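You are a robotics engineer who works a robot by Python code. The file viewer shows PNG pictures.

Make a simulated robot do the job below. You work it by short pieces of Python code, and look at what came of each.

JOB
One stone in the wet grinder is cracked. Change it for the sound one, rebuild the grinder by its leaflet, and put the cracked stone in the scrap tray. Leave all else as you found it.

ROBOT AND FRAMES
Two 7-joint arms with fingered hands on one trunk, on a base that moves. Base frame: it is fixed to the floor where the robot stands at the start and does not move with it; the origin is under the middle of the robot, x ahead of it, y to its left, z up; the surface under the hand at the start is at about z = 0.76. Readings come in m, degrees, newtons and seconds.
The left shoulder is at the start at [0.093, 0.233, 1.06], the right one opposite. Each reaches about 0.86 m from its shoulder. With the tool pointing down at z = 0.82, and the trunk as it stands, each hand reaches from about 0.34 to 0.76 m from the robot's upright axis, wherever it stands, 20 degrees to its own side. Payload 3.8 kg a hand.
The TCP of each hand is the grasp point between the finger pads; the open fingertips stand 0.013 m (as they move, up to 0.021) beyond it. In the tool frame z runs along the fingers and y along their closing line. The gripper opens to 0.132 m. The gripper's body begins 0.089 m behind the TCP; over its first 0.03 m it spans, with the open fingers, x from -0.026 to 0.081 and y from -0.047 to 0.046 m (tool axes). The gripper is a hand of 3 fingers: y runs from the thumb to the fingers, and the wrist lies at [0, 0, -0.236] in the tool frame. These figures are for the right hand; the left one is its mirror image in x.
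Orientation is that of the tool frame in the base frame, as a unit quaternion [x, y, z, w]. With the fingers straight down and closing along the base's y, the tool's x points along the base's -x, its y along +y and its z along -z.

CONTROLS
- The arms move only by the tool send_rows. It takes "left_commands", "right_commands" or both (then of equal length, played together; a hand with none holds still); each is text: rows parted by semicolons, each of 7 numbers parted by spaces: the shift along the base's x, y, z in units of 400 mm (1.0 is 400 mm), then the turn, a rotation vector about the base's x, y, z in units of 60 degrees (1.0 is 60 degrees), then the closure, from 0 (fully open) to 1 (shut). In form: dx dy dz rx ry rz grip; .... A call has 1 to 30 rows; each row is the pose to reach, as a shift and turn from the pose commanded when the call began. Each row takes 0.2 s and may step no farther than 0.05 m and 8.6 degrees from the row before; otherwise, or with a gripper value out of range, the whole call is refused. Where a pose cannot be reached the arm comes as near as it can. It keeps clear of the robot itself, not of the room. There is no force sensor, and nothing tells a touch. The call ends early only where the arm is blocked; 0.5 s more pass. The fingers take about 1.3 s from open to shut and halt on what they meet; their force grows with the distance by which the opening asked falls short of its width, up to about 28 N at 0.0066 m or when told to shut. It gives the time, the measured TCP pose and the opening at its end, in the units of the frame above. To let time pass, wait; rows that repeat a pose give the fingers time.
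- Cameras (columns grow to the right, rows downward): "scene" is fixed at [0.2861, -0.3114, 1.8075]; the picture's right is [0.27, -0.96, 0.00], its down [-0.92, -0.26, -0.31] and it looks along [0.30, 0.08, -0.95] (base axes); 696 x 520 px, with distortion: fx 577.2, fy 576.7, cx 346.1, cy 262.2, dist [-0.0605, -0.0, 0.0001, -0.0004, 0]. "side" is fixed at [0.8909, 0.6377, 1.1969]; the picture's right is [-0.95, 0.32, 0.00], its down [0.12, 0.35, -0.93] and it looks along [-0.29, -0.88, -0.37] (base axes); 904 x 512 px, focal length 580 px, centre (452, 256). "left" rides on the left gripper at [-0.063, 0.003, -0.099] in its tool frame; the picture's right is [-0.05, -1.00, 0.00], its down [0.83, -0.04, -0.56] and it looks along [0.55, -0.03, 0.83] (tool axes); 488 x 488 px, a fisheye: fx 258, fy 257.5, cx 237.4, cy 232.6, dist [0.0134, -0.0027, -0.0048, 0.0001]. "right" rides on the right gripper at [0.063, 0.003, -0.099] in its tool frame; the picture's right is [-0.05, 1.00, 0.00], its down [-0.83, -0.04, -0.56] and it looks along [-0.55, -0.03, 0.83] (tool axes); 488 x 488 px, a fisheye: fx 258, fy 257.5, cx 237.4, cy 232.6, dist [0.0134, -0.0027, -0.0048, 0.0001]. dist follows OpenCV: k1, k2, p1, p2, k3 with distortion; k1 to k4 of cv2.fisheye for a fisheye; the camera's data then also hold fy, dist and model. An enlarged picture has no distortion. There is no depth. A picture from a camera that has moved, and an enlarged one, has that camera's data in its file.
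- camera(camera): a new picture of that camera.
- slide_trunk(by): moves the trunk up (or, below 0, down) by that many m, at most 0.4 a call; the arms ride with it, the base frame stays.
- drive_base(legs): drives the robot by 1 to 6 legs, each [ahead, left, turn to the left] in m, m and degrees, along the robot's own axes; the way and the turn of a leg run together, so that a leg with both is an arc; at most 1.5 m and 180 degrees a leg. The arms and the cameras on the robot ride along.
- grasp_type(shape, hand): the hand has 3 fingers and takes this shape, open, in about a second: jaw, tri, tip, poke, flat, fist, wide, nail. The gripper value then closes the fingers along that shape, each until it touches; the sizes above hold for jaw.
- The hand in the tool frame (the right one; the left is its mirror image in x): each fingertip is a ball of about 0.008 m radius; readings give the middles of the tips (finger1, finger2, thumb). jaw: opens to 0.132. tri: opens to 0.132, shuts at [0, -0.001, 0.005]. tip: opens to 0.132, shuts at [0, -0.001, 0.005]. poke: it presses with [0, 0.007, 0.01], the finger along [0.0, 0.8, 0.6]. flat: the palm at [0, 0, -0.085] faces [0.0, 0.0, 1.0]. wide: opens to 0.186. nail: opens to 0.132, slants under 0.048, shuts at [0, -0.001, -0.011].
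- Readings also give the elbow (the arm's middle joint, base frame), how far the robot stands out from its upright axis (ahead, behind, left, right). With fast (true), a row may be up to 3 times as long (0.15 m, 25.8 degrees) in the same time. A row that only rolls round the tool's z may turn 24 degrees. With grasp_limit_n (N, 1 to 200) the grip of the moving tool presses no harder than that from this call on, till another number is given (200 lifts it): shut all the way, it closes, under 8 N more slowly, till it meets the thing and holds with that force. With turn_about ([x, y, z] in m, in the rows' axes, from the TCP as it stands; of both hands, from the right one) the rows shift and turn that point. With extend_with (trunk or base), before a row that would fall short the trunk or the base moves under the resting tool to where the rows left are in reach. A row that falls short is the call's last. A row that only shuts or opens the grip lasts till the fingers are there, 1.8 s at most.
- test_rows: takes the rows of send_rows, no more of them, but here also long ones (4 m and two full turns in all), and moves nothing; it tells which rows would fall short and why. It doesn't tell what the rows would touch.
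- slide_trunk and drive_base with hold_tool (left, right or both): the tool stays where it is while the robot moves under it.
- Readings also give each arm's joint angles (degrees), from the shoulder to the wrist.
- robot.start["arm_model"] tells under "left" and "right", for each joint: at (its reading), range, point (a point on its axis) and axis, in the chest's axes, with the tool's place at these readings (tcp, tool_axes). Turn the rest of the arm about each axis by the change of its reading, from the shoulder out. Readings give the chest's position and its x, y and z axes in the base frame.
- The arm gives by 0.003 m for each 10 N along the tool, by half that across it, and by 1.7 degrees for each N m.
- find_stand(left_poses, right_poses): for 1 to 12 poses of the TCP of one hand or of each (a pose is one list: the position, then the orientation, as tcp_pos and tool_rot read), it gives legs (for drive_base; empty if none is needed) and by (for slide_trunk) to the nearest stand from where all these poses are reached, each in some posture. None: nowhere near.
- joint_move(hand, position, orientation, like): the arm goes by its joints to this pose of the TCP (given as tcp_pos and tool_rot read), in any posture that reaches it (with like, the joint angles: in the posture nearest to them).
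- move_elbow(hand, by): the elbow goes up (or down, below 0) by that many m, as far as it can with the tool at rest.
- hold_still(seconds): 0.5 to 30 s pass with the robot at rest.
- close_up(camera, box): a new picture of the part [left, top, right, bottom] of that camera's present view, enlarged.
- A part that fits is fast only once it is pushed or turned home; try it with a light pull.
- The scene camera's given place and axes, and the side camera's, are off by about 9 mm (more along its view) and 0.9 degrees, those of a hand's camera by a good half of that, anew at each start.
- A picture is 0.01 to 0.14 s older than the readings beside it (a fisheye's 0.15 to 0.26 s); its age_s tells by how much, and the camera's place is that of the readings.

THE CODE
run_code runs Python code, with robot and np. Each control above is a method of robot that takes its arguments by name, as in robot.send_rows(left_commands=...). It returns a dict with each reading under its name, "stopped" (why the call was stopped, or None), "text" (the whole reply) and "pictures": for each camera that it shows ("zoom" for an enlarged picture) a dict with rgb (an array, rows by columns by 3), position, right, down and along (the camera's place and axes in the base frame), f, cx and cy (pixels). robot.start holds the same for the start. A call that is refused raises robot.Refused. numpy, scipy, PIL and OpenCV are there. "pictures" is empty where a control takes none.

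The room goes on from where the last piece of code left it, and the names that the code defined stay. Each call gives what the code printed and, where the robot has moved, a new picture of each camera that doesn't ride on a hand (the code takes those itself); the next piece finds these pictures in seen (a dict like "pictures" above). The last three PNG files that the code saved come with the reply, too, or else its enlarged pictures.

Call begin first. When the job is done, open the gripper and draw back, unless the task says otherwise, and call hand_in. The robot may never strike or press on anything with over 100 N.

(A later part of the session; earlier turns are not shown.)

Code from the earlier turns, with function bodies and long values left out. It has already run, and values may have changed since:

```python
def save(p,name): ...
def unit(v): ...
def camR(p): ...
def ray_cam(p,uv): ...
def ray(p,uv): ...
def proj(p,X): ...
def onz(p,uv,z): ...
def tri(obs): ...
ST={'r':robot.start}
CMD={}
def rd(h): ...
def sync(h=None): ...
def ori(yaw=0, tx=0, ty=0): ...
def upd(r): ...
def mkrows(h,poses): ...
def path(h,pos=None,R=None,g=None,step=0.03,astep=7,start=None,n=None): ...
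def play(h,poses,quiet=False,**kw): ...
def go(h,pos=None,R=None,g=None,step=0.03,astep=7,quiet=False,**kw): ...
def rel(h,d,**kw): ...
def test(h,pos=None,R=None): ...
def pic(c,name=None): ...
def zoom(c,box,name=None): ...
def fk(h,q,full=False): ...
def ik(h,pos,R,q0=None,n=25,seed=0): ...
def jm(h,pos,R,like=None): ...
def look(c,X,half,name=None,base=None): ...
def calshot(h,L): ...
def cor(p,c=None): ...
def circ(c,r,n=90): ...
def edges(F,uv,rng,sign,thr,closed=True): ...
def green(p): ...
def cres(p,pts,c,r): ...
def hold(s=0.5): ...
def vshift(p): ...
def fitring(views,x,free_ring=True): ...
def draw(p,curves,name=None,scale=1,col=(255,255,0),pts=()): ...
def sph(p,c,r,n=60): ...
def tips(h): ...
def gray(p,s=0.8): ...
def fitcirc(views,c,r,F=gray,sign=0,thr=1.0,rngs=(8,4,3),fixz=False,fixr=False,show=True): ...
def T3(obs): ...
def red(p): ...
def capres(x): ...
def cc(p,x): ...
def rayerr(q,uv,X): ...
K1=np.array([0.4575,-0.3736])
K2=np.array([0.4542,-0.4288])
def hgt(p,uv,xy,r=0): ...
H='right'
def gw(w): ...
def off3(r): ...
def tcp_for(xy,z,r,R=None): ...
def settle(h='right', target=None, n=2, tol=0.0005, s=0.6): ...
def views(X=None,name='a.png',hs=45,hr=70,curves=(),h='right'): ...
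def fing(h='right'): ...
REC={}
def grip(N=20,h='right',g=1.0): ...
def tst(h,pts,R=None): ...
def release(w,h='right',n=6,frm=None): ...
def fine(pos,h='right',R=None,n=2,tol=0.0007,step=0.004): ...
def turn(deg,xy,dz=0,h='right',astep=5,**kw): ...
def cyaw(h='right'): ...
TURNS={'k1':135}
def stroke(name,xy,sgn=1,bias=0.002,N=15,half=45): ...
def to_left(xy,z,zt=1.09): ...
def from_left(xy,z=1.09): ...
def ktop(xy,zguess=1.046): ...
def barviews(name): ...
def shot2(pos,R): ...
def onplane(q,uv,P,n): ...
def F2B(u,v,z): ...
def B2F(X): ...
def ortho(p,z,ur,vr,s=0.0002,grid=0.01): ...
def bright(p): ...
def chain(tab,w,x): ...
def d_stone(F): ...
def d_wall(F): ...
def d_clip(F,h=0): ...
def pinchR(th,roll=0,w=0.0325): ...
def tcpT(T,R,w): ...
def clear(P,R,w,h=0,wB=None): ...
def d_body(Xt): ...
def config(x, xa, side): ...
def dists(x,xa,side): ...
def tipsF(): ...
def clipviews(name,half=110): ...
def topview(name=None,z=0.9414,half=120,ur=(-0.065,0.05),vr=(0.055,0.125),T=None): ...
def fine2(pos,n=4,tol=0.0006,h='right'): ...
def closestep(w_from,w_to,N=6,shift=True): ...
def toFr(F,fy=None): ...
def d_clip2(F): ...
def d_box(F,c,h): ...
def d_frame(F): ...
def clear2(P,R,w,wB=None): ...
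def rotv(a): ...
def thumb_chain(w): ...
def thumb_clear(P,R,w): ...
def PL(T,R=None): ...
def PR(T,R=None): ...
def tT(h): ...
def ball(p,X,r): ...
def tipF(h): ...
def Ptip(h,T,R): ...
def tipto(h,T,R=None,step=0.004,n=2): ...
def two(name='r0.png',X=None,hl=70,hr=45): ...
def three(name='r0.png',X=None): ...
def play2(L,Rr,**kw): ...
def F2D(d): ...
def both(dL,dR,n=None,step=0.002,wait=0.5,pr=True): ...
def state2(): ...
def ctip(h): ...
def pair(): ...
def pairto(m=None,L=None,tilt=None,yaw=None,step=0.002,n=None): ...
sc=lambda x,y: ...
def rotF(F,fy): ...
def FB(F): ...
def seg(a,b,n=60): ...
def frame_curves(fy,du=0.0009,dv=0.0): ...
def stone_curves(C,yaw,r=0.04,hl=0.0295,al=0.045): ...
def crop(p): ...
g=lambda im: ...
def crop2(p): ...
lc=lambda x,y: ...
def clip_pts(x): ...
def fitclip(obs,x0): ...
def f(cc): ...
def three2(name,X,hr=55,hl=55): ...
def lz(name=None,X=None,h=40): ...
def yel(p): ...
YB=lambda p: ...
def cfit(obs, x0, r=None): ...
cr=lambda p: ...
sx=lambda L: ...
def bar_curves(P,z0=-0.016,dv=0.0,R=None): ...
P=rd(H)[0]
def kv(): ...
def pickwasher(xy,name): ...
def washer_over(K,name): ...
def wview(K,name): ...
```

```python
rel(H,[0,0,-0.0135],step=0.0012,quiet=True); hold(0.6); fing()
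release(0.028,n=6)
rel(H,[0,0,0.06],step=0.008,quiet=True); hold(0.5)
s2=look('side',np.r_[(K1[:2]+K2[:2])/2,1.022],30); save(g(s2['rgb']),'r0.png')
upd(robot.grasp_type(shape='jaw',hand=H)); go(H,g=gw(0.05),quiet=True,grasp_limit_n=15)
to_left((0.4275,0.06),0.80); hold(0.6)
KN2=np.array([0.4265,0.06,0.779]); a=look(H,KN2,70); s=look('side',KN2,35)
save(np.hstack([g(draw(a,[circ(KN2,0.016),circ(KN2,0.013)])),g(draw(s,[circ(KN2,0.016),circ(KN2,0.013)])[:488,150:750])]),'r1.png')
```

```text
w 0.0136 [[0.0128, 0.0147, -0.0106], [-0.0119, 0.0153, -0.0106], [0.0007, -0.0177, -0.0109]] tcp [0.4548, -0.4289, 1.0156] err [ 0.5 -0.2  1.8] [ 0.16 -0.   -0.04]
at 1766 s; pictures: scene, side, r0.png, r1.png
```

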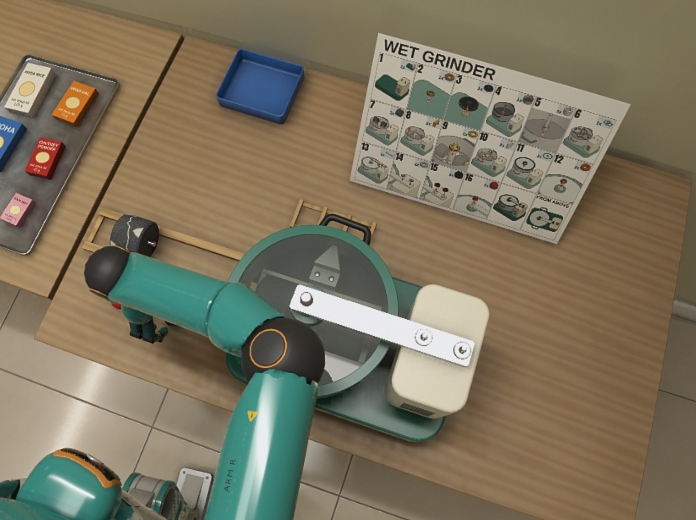

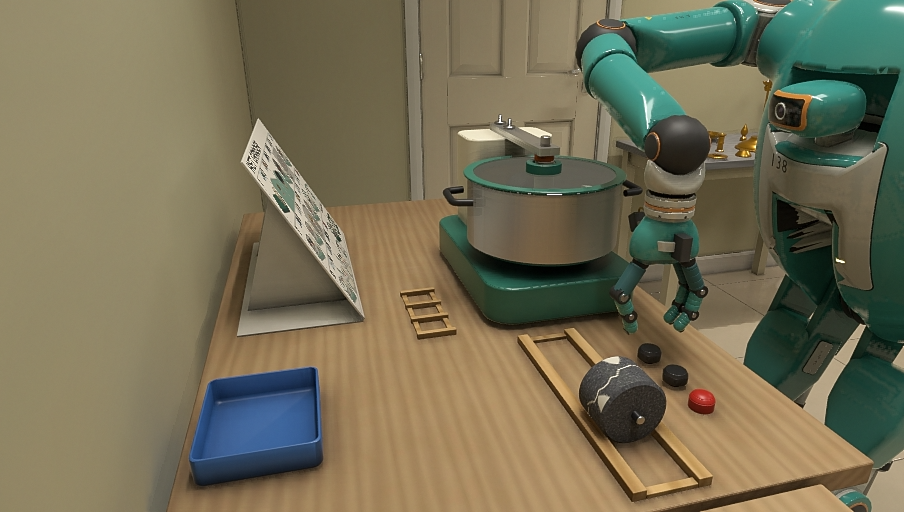

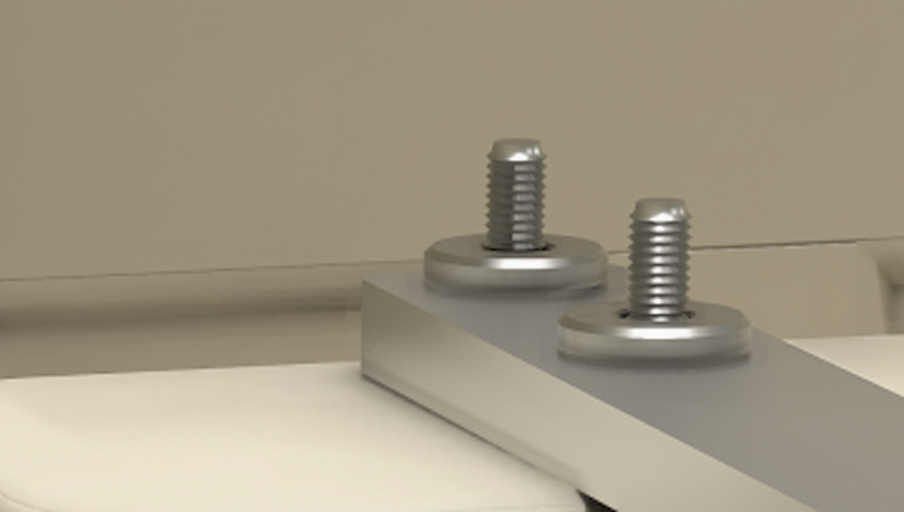

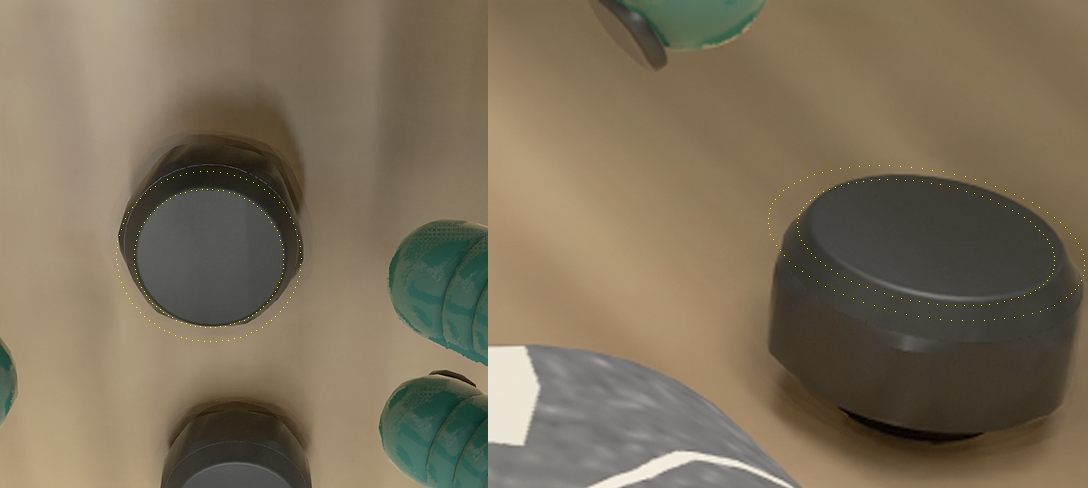

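```python
for k in ['k1','k1free','k1up','k2','k2free','k2up','cap']:
    print(k, REC[k]['tcp'][0] if isinstance(REC[k]['tcp'],(tuple,list)) else REC[k]['tcp'], REC[k]['cmd'][0], np.round(REC[k]['cmd'][1].as_euler('xyz',degrees=True),1), REC[k]['cmd'][2])
P=tcp_for((0.4265,0.060),0.7758,0.016); print(P)
go(H,[P[0],P[1],0.795],quiet=True,step=0.01); print(fine(P)*1000)
a=look(H,[0.4265,0.060,0.779],70,'a.png'); s=look('scene',[0.4265,0.06,0.779],30,'b.png')
save(np.hstack([g(a['rgb']),g(s['rgb'][:488])]),'c.png')
```

```text
Traceback (most recent call last):
  File "code194", line 2, in <module>
    print(k, REC[k]['tcp'][0] if isinstance(REC[k]['tcp'],(tuple,list)) else REC[k]['tcp'], REC[k]['cmd'][0], np.round(REC[k]['cmd'][1].as_euler('xyz',degrees=True),1), REC[k]['cmd'][2])
                                                                                                                       ^^^^^^^^^^^^^^^^^^^^^^^^^
AttributeError: 'numpy.float64' object has no attribute 'as_euler'
at 1766 s; pictures: none, as the robot has not moved
```

```python
for k in ['k1','k1free','k1up','k2','k2free','k2up','cap']:
    print(k, REC[k]['tcp'][0], REC[k]['cmd'])
P=tcp_for((0.4265,0.060),0.7758,0.016); print(P)
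go(H,[P[0],P[1],0.795],quiet=True,step=0.01); print(fine(P)*1000)
a=look(H,[0.4265,0.060,0.779],70,'a.png'); s=look('scene',[0.4265,0.06,0.779],30,'b.png')
save(np.hstack([g(a['rgb']),g(s['rgb'][:488])]),'c.png')
```

```text
k1 [ 0.4581 -0.3735  1.0333] [ 0.4566 -0.3735  1.0324]
k1free [ 0.4587 -0.374   1.0449] [ 0.4573 -0.374   1.042 ]
k1up [ 0.4593 -0.3735  1.0665] [ 0.4573 -0.374   1.064 ]
k2 [ 0.4552 -0.4288  1.0353] [ 0.4538 -0.4281  1.0327]
k2free [ 0.4559 -0.4279  1.0434] [ 0.4538 -0.4281  1.0408]
k2up [ 0.4565 -0.4288  1.0653] [ 0.4538 -0.4281  1.0628]
cap [ 0.4689 -0.2029  1.0294] [ 0.469  -0.2035  1.0285]
[0.4276 0.0599 0.7758]
[-0.0057  0.5667 -0.2   ]
at 1771 s; pictures: scene, side, a.png, b.png, c.png
```

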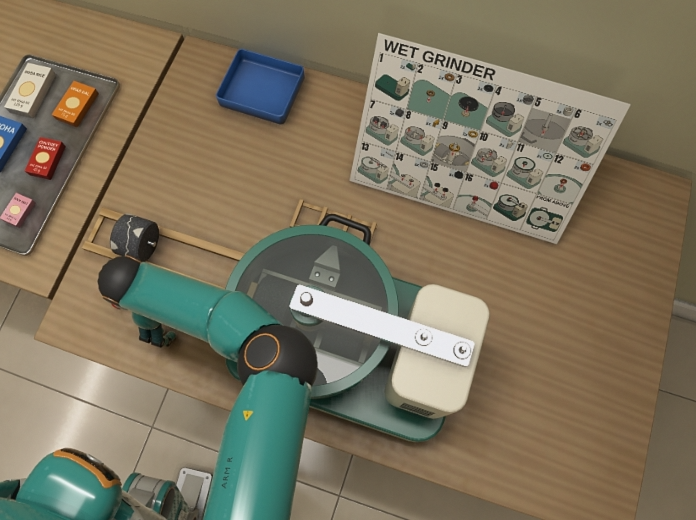

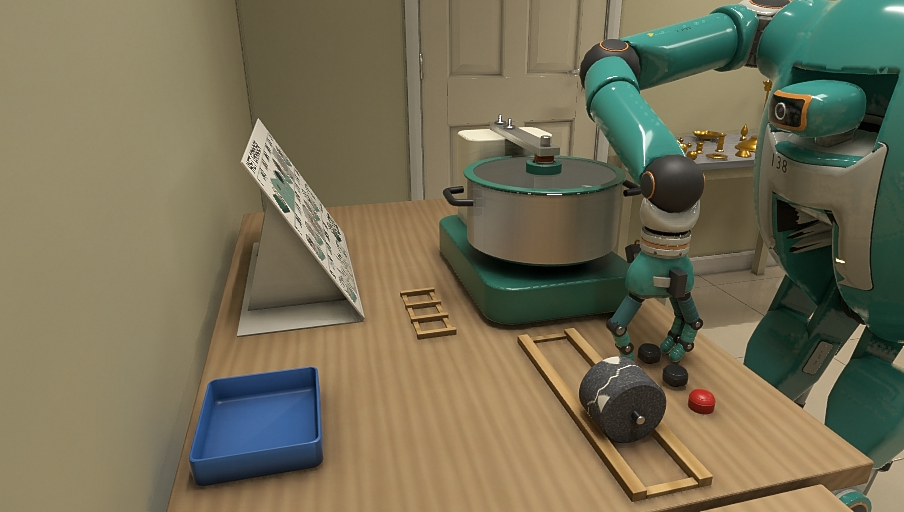

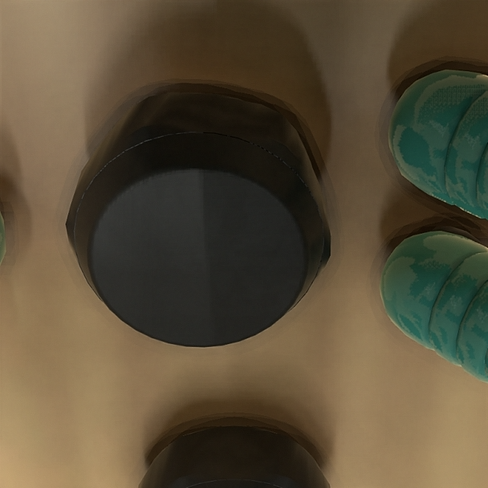

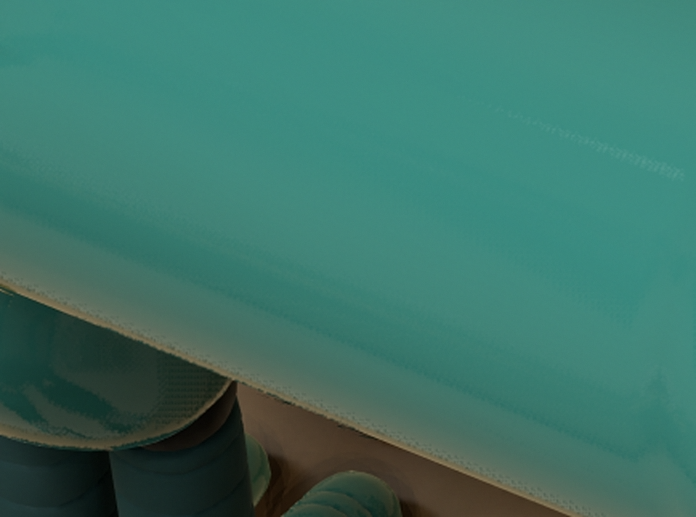

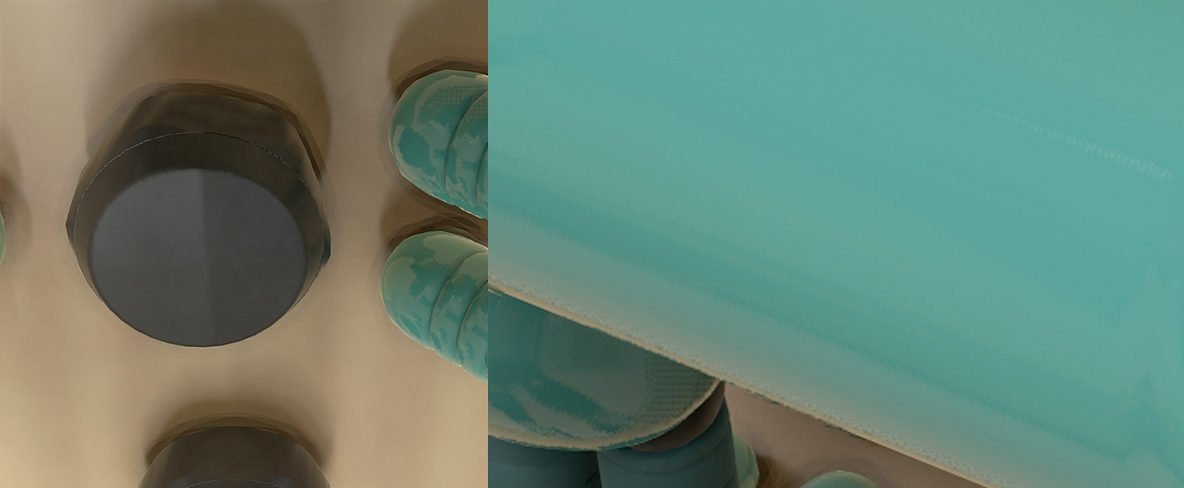

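```python
grip(15)
rel(H,[0,0,0.015],step=0.005); hold(0.5); fing(H)
from_left((0.4538,-0.4281),1.09)
print(fine([0.4560,-0.4288,1.0653])*1000); fing(H)
old=REC['k2up']
print([ (k,type(v)) for k,v in old.items()], old['side']['rgb'].shape, old['hand']['rgb'].shape, old['hand']['f'], old['side']['f'])
a=look(H,np.r_[K2[:2],1.06],70); s=zoom('side',[470,85,570,142])
save(np.vstack([np.hstack([g(old['hand']['rgb']),g(old['side']['rgb'][:488])]),np.hstack([g(a['rgb']),g(s['rgb'][:488])])]),'c.png')
```

```text
w 0.0251 [[0.0119, 0.0217, 0.0051], [-0.0126, 0.0202, 0.0049], [-0.0004, -0.0202, 0.0043]] tcp [0.4276, 0.0604, 0.7756] err [-0.   0.4  2.7] [ 0.16 -0.   -0.04]
right t=1773.9 pos [0.4278 0.06   0.7918] err mm [ 0.2 -0.   3.9] deg [ 0.2 -0.2 -0.1] w 0.0251
w 0.0251 [[0.0119, 0.0217, 0.0051], [-0.0126, 0.0202, 0.0049], [-0.0004, -0.0202, 0.0043]] tcp [0.4278, 0.0602, 0.7918] err [0.2 0.2 3.9] [ 0.16 -0.   -0.04]
[-0.4 -0.8  0.8]
w 0.0243 [[0.0124, 0.0211, 0.0045], [-0.0118, 0.0202, 0.0046], [0.0002, -0.02, 0.0042]] tcp [0.4556, -0.4296, 1.0661] err [ 0.4 -0.8  2.4] [ 0.08 -0.08 -0.11]
[('tcp', <class 'tuple'>), ('cmd', <class 'numpy.ndarray'>), ('side', <class 'dict'>), ('hand', <class 'dict'>)] (512, 904, 3) (488, 488, 3) 836.7 5823.2
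at 1787 s; pictures: scene, side, c.png
```

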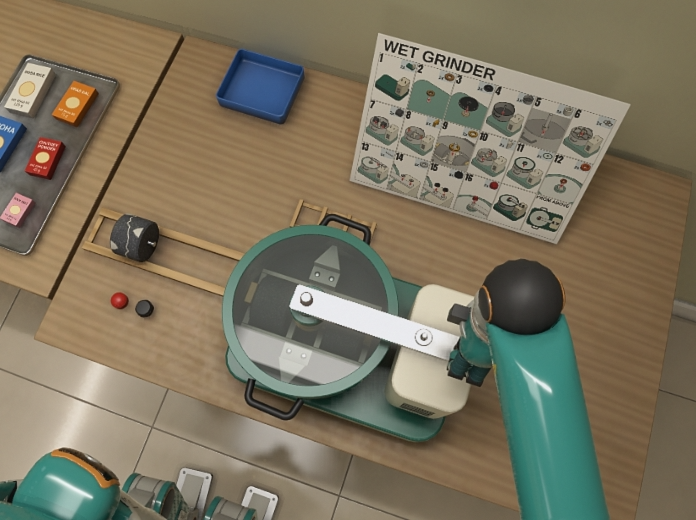

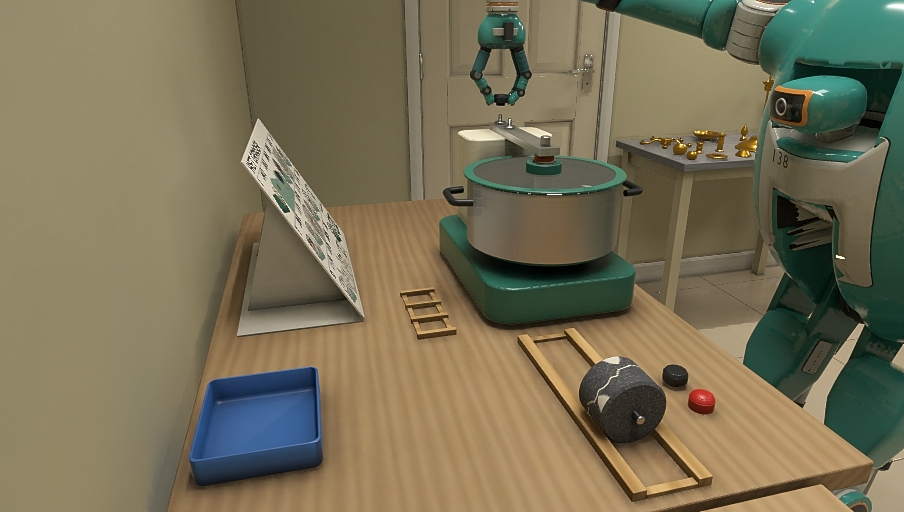

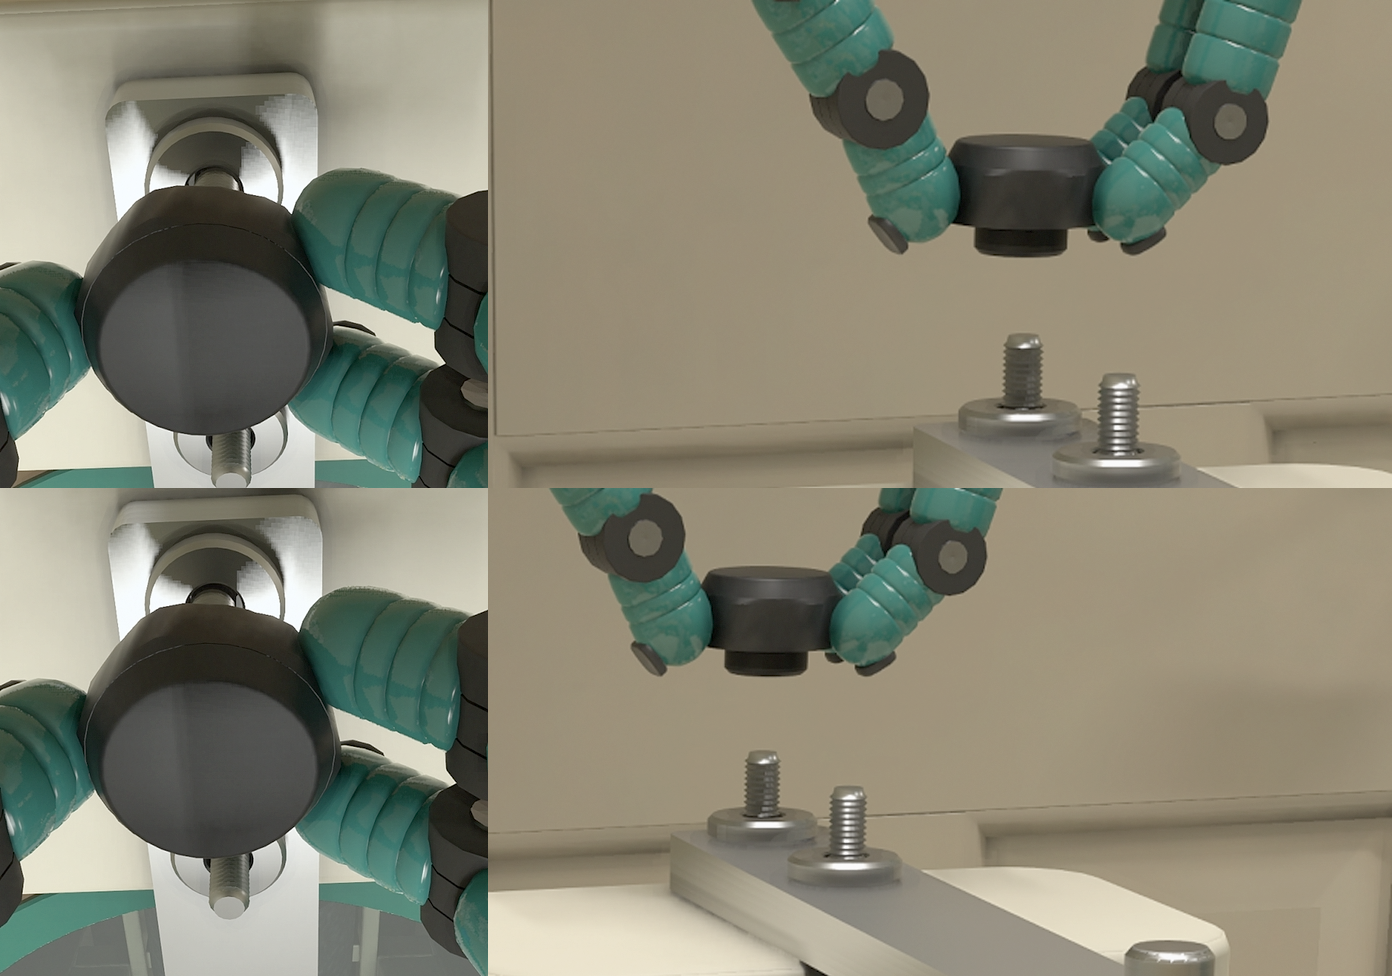

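```python
rel(H,np.r_[F2D([0.0008,0])[:2],-0.010] if len(F2D([0.0008,0]))>=2 else None,step=0.003); hold(0.6)
a=look(H,np.r_[K2[:2],1.05],60); s=look('side',np.r_[K2[:2],1.04],26)
save(np.hstack([g(a['rgb']),g(s['rgb'][:488])]),'c.png'); print(ktop(K2)[0], s['f'])
```

```text
Traceback (most recent call last):
  File "code197", line 1, in <module>
    rel(H,np.r_[F2D([0.0008,0])[:2],-0.010] if len(F2D([0.0008,0]))>=2 else None,step=0.003); hold(0.6)
                                                   ~~~^^^^^^^^^^^^
  File "code111", line 9, in F2D
    def F2D(d): d=np.array(d,float); return UX*d[0]+UY*d[1]+np.array([0,0,d[2]])
                                                                          ~^^^
IndexError: index 2 is out of bounds for axis 0 with size 2
at 1787 s; pictures: none, as the robot has not moved
```

```python
rel(H,F2D([0.0008,0,-0.010]),step=0.003); hold(0.6)
a=look(H,np.r_[K2[:2],1.05],60); s=look('side',np.r_[K2[:2],1.04],26)
save(np.hstack([g(a['rgb']),g(s['rgb'][:488])]),'c.png'); print(ktop(K2)[0], s['f'])
```

```text
right t=1787.6 pos [ 0.456  -0.4286  1.0567] err mm [0.  0.2 3. ] deg [ 0.1 -0.1 -0.1] w 0.0243
1.0607687209713434 9280.8
at 1788 s; pictures: scene, side, c.png
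```

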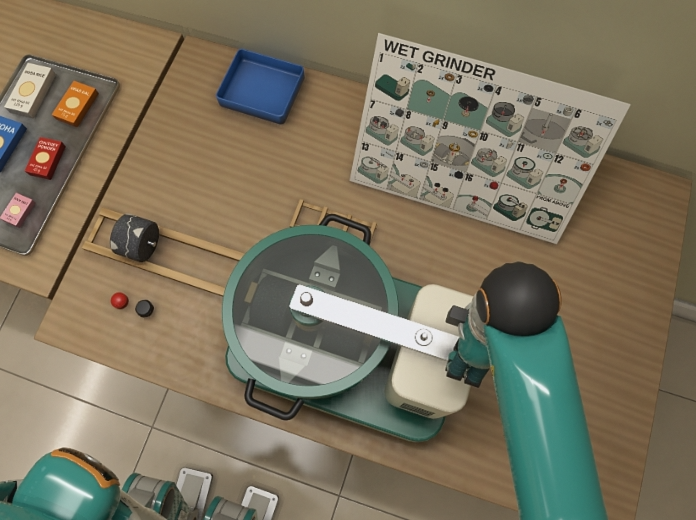

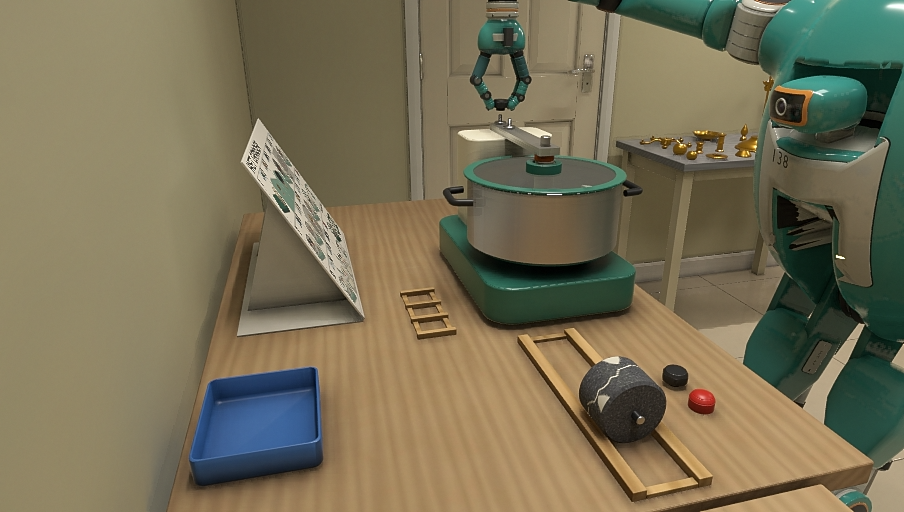

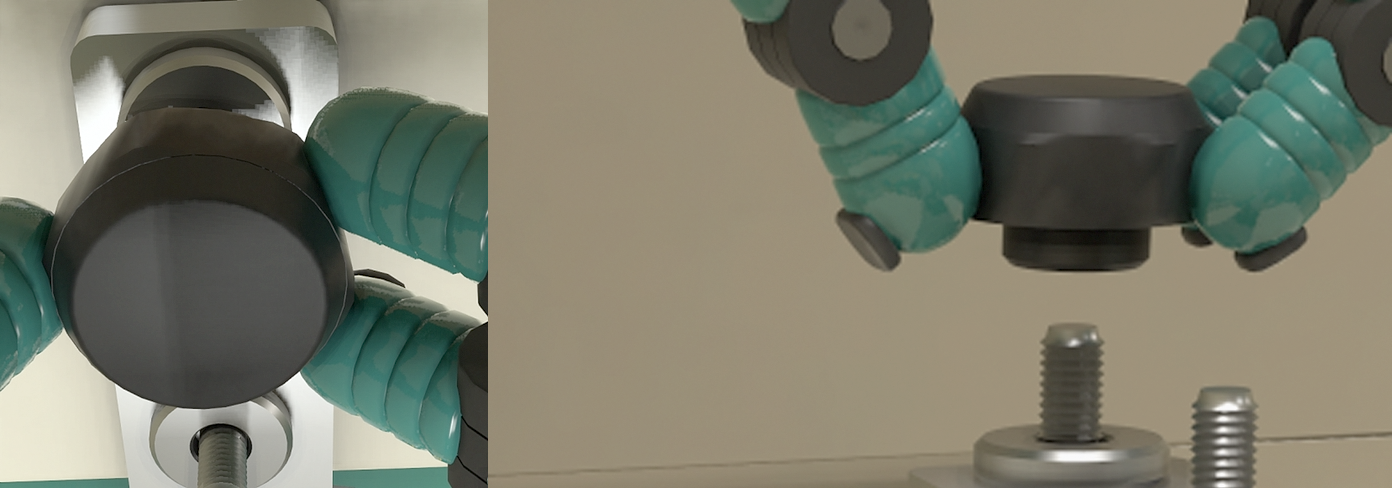

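```python
rel(H,F2D([0.0003,-0.0002,-0.006]),step=0.002); hold(0.6)
s1=look('side',np.r_[K2[:2],1.04],26); print(ktop(K2)[0])
rel(H,[0,0,-0.005],step=0.001); hold(0.6); fing(H)
s=look('side',np.r_[K2[:2],1.04],26)
save(np.hstack([g(s1['rgb'][:,250:900]),g(s['rgb'][:,250:900])]),'c.png'); print(ktop(K2)[0], s['f'])
```

```text
right t=1789.3 pos [ 0.4566 -0.4282  1.0494] err mm [0.3 0.9 1.7] deg [ 0.1 -0.1 -0.1] w 0.0243
1.0539650263231701
right t=1791.1 pos [ 0.4568 -0.4288  1.0466] err mm [0.5 0.3 3.9] deg [ 0.2 -0.3 -0.1] w 0.0247
w 0.0247 [[0.0124, 0.0211, 0.0045], [-0.0127, 0.0191, 0.0048], [0.0002, -0.02, 0.0042]] tcp [0.4567, -0.4289, 1.0465] err [0.4 0.2 3.8] [ 0.24 -0.25 -0.11]
1.049802420406529 9280.8
at 1792 s; pictures: scene, side, c.png
```

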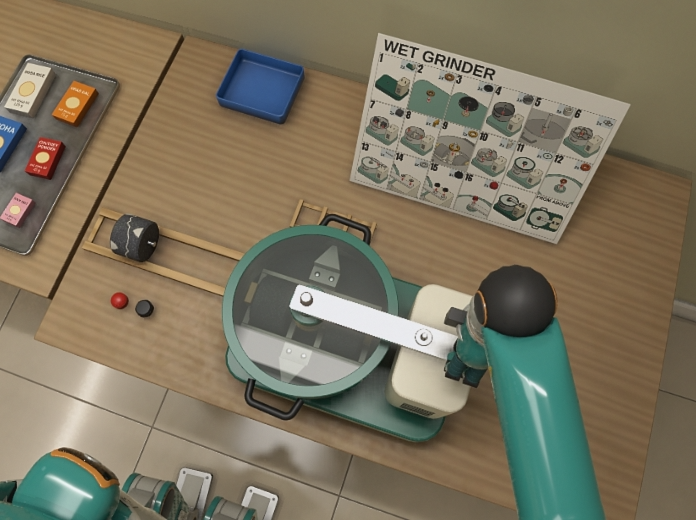

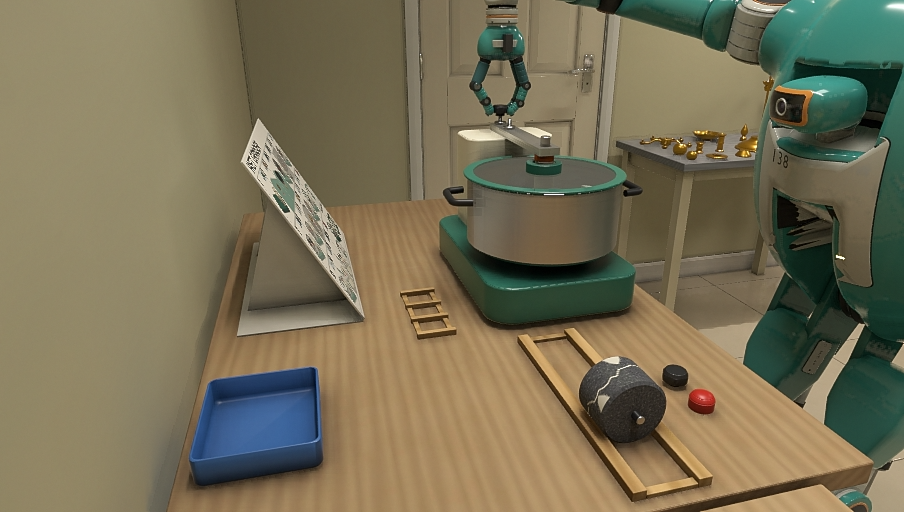

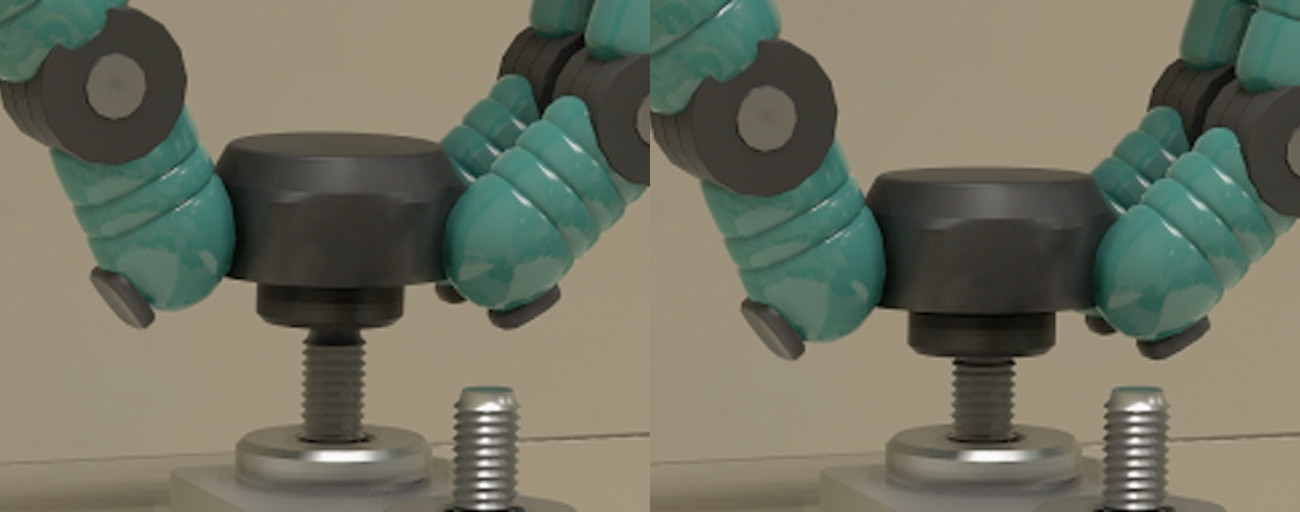

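```python
rel(H,F2D([0,0.0008,0]),step=0.001); hold(0.6)
s1=look('side',np.r_[K2[:2],1.04],26); print(ktop(K2)[0])
rel(H,[0,0,-0.003],step=0.001); hold(0.6); fing(H)
s=look('side',np.r_[K2[:2],1.04],26)
save(np.hstack([g(s1['rgb'][:,250:900]),g(s['rgb'][:,250:900])]),'c.png'); print(ktop(K2)[0], s['f'])
```

```text
right t=1792.3 pos [ 0.4566 -0.4291  1.0445] err mm [ 0.3 -0.8  1.8] deg [ 0.2 -0.2 -0.2] w 0.0247
1.0491313792477517
right t=1793.6 pos [ 0.456  -0.4271  1.0429] err mm [-0.3  1.2  3.2] deg [ 0.2 -0.2 -0.1] w 0.0247
w 0.0247 [[0.0124, 0.0211, 0.0045], [-0.0127, 0.0191, 0.0048], [0.0002, -0.02, 0.0042]] tcp [0.456, -0.4272, 1.0428] err [-0.3  1.1  3.1] [ 0.16 -0.17 -0.11]
1.0465271149475 9280.8
at 1794 s; pictures: scene, side, c.png
```

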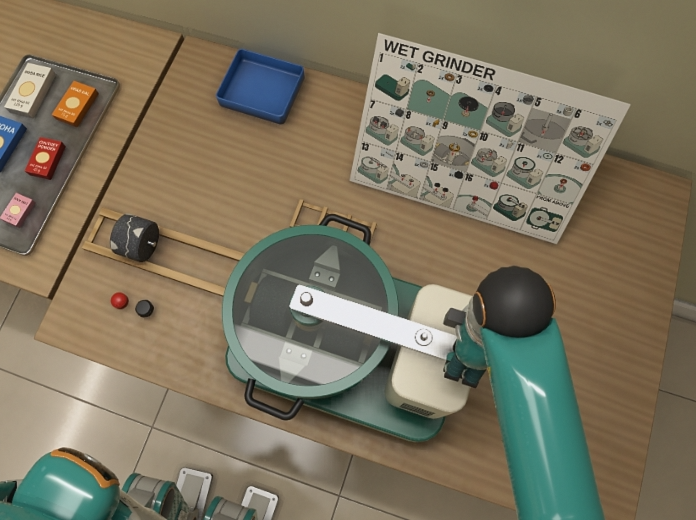

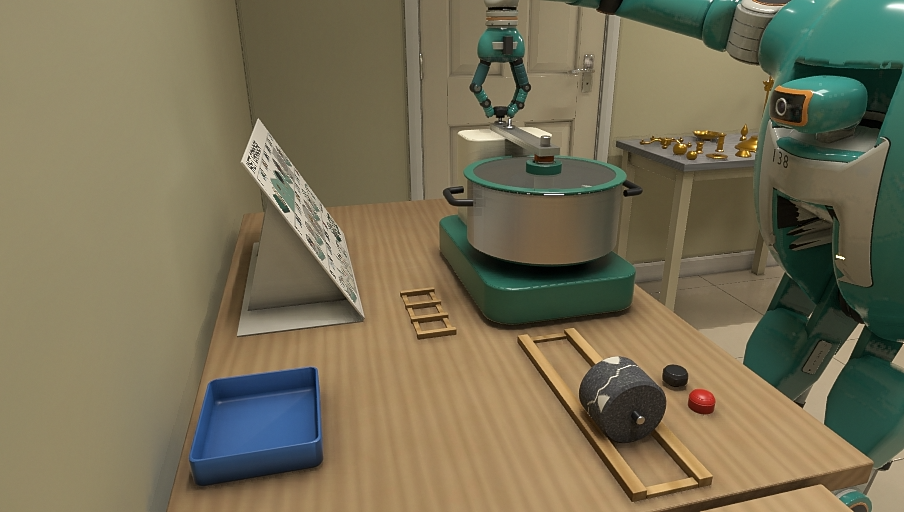

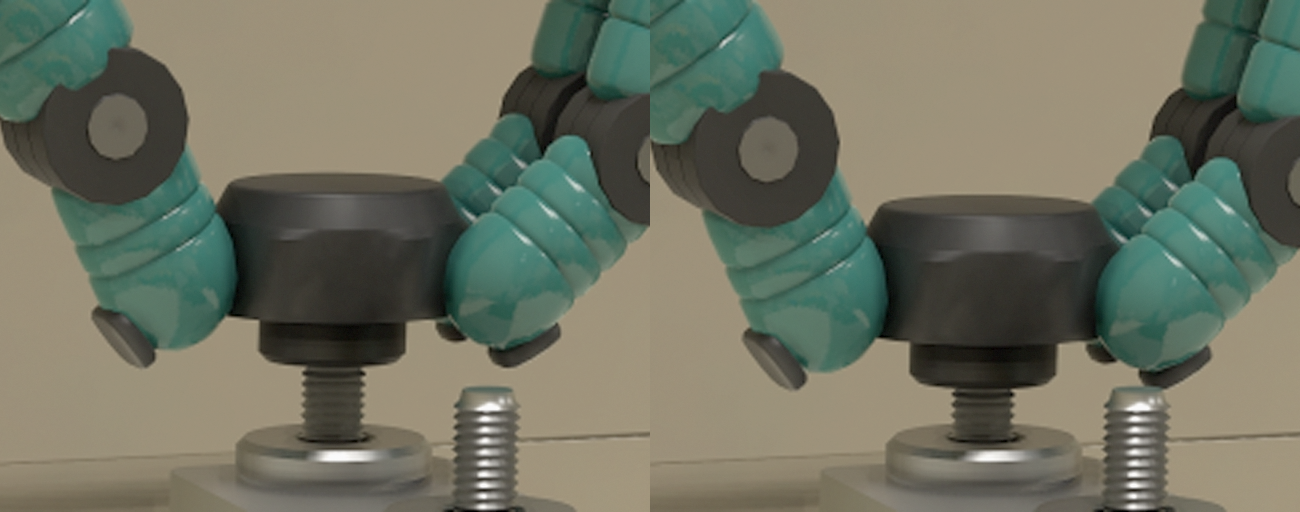

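```python
rel(H,[0,0,-0.003],step=0.001); hold(0.6); print(ktop(K2)[0])
s1=look('side',np.r_[K2[:2],1.04],26)
release(0.045,n=4); fing(H); print(ktop(K2)[0])
s=look('side',np.r_[K2[:2],1.04],26)
save(np.hstack([g(s1['rgb'][:,250:900]),g(s['rgb'][:,250:900])]),'c.png'); print(CMD[H][0], REC['k2free']['top'])
```

```text
right t=1795.1 pos [ 0.4566 -0.4267  1.0401] err mm [0.3 1.6 3.4] deg [ 0.1 -0.1 -0.1] w 0.0248
1.0441371224058857
w 0.0445 [[0.0122, 0.0318, 0.0048], [-0.0117, 0.0314, 0.0048], [0.0, -0.0309, 0.0042]] tcp [0.4565, -0.4278, 1.0375] err [0.2 0.5 0.8] [ 0.08 -0.08 -0.11]
1.0441596160895914
[ 0.4563 -0.4283  1.0367] 1.0466221608505708
at 1798 s; pictures: scene, side, c.png
```

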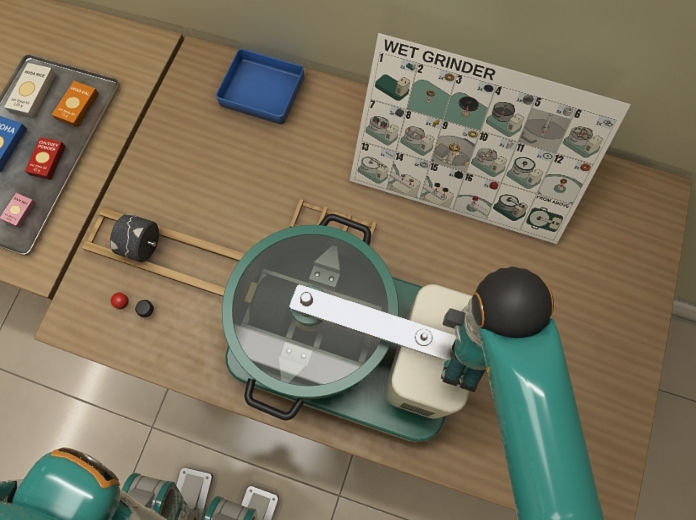

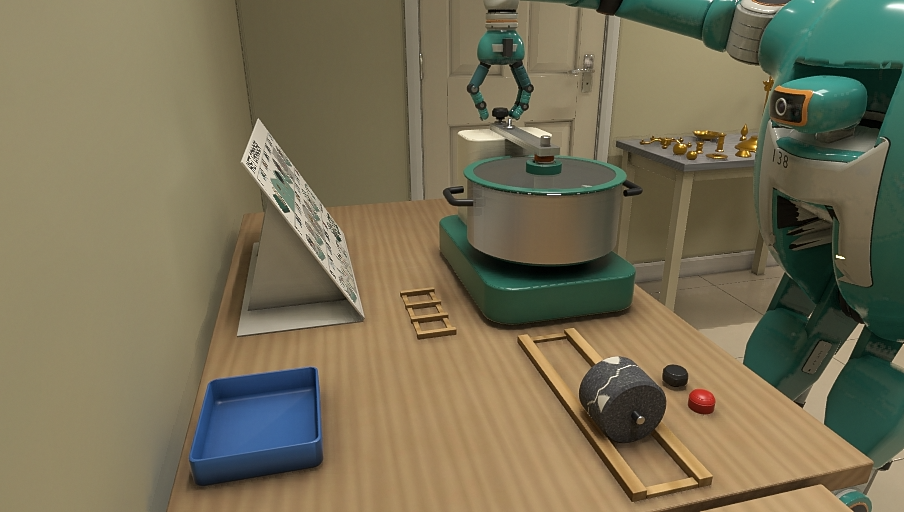

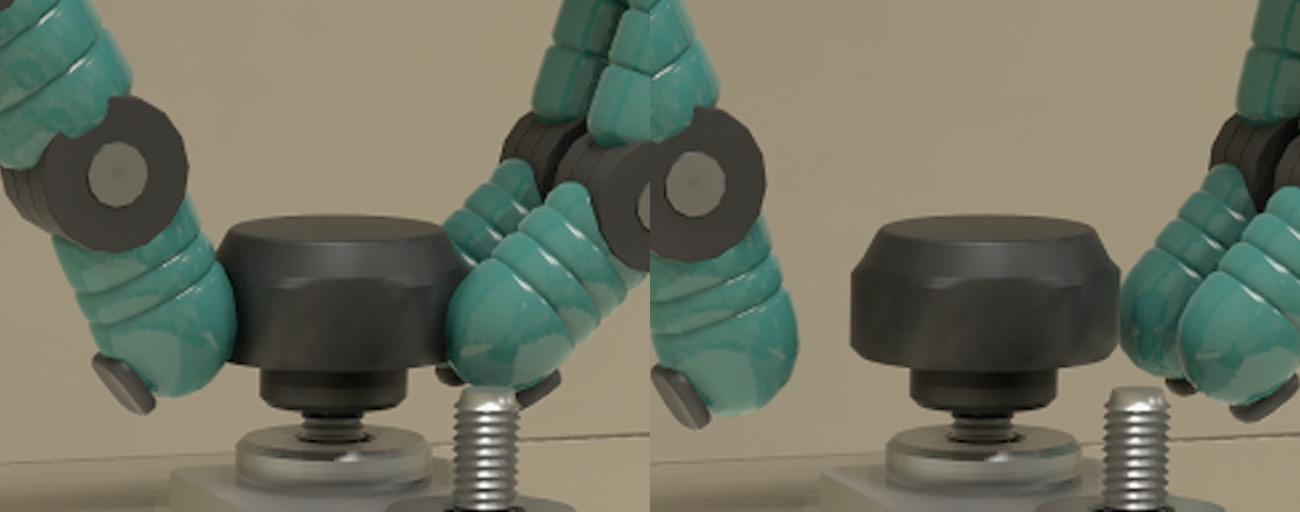

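```python
TURNS['k2on']=0
go(H,[0.4558,-0.4283,1.0380],quiet=True); hold(0.5); grip(15)
rel(H,[0,0,-0.0015],quiet=True,step=0.001)
for i in range(2):
    z,p=stroke('k2on',K2[:2],sgn=-1,bias=-0.0015,N=15,half=90)
s=look('side',np.r_[K2[:2],1.04],26,'c.png')
```

```text
w 0.0251 [[0.0122, 0.0201, 0.0054], [-0.0117, 0.0195, 0.0047], [0.0003, -0.0214, 0.0043]] tcp [0.4561, -0.4291, 1.0398] err [ 0.3 -0.8  1.8] [ 0.08 -0.08 -0.11]
k2on -180 top 1.0435 tcp [ 0.4564 -0.4287  1.0375] err [ 0.6 -0.4  1.6] w 0.0257 [ 0.3 -0.2  0. ]
k2on -360 top 1.0429 tcp [ 0.4573 -0.4283  1.0388] err [1.5 0.  3.5] w 0.0274 [ 0.2 -0.2 -0.2]
at 1836 s; pictures: scene, side, c.png
```

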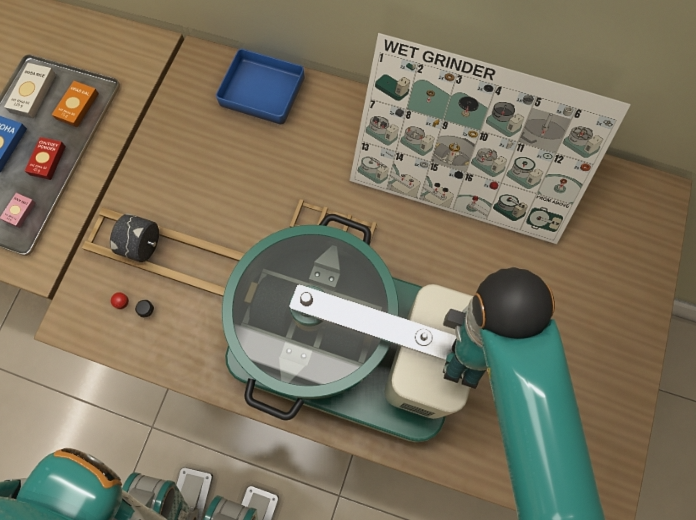

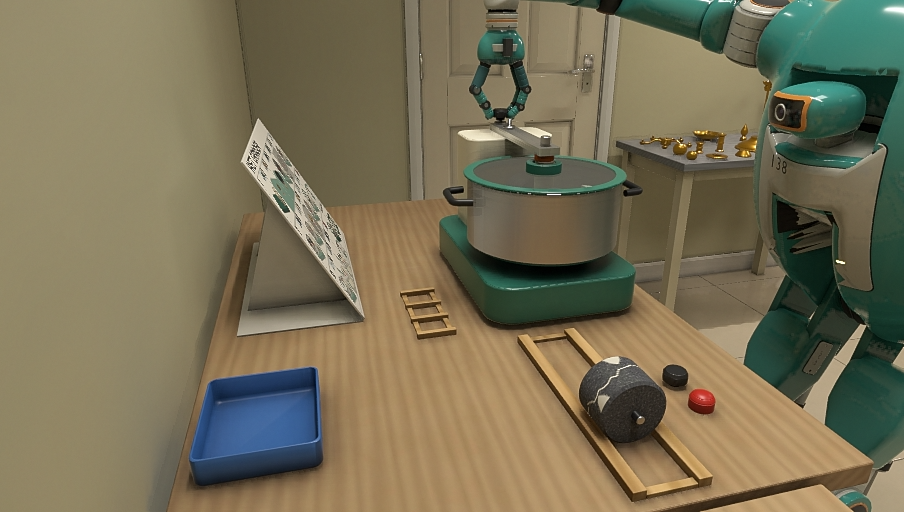

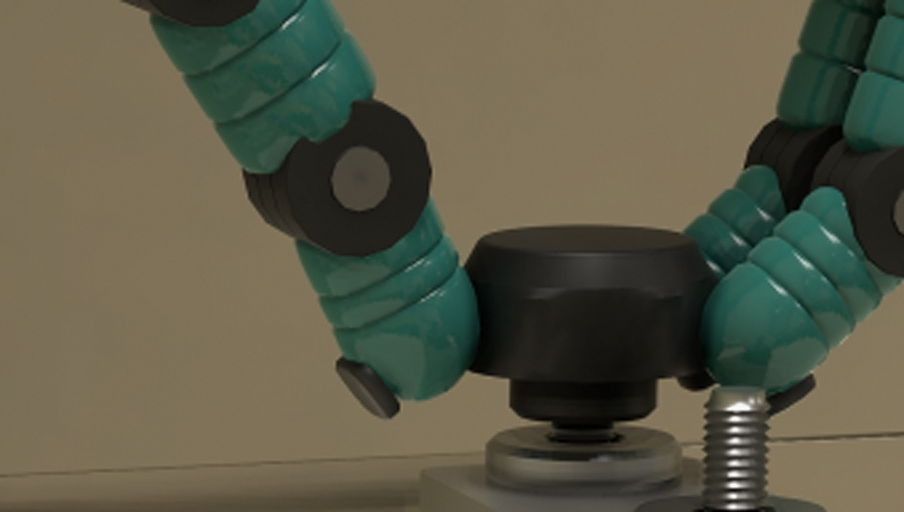

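```python
for i in range(5):
    z,p=stroke('k2on',K2[:2],sgn=-1,bias=-0.0015,N=15,half=90)
s=look('side',np.r_[K2[:2],1.04],26,'c.png')
```

```text
k2on -540 top 1.0423 tcp [ 0.456  -0.4293  1.0387] err [ 0.2 -1.   4.1] w 0.027 [-0.  -0.  -0.3]
k2on -720 top 1.0417 tcp [ 0.4556 -0.4299  1.0374] err [-0.2 -1.6  3.4] w 0.0265 [ 0.2 -0.2 -0. ]
k2on -900 top 1.0411 tcp [ 0.4568 -0.4288  1.0371] err [ 1.  -0.5  3.7] w 0.0249 [ 0.1 -0.1 -0.1]
k2on -1080 top 1.0404 tcp [ 0.4561 -0.4285  1.0371] err [ 0.3 -0.2  4.3] w 0.024 [ 0.5 -0.  -0.1]
k2on -1260 top 1.0398 tcp [ 0.4557 -0.4293  1.0352] err [-0.1 -1.   3.1] w 0.0243 [ 0.2 -0.1 -0.2]
at 1916 s; pictures: scene, side, c.png
```

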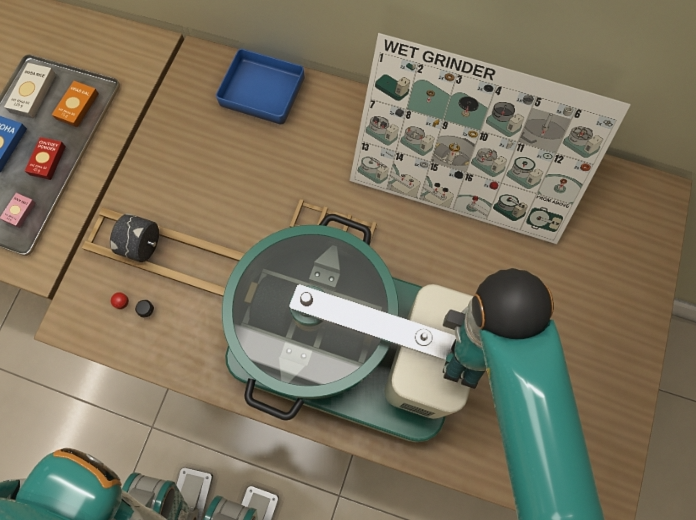

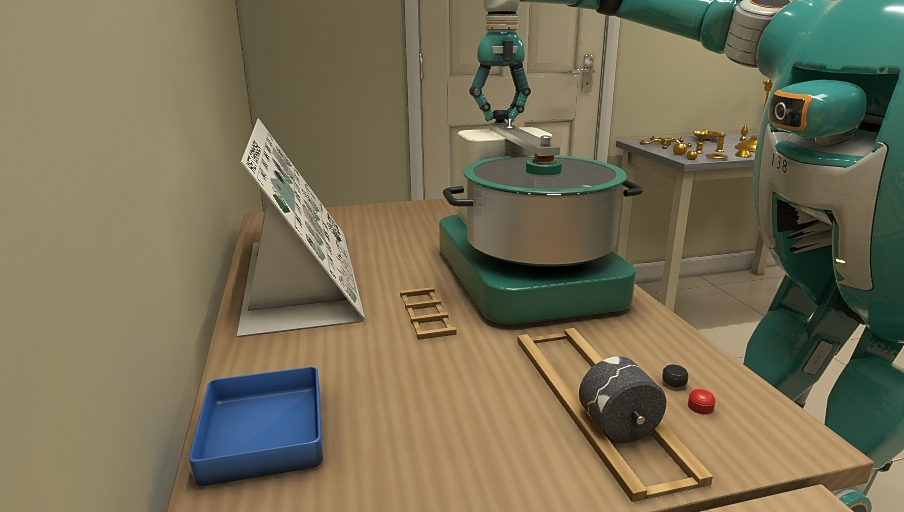

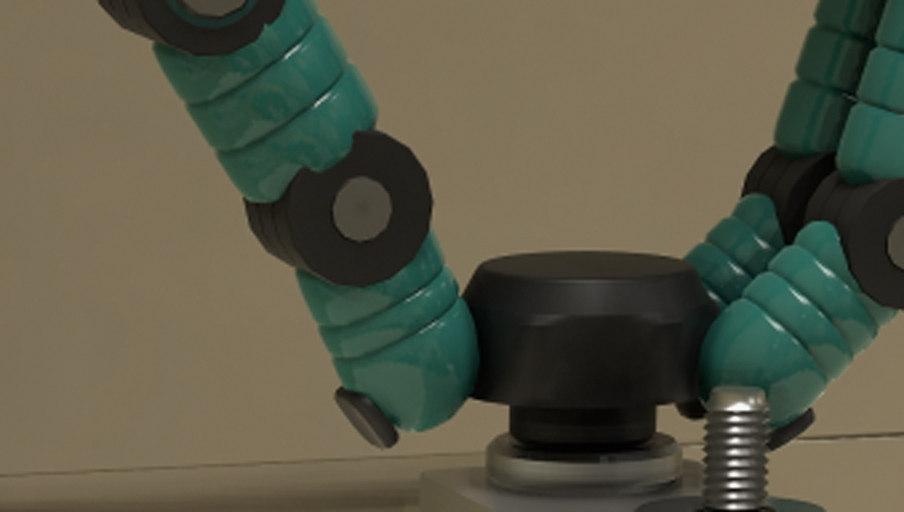

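```python
z,p=stroke('k2on',K2[:2],sgn=-1,bias=-0.0015,N=15,half=90)
def kc(): return CMD[H][0][:2]+CMD[H][1].apply([0,0.0012,0])[:2]
BX=None
def kview():
    global BX
    if BX is None:
        b=pic(H); u,v=proj(b,rd(H)[0]+[0,0,-0.002]); BX=[u-55,v-55,u+55,v+55]
    return zoom(H,BX)
ims=[g(kview()['rgb'])]
for i in range(3):
    turn(-12,kc(),astep=3); hold(0.6); ims.append(g(kview()['rgb']))
    print(np.degrees((rd(H)[1]*CMD[H][1].inv()).as_rotvec()).round(2), ST['r']['right_gripper_width'], ((rd(H)[0]-CMD[H][0])*1000).round(1))
save(np.vstack([np.hstack(ims[:2]),np.hstack(ims[2:])]),'c.png')
```

```text
k2on -1440 top 1.0392 tcp [ 0.4552 -0.4286  1.0351] err [-0.6 -0.3  3.6] w 0.0244 [-0.  -0.  -0.2]
[-0.   -0.    0.18] 0.0244 [-0.6 -0.4  3.5]
[ 0.06 -0.1   0.12] 0.0244 [ 0.3 -0.5  4.6]
[ 0.15 -0.05  0.12] 0.0244 [ 0.4 -0.4  4.3]
at 1937 s; pictures: scene, side, c.png
```

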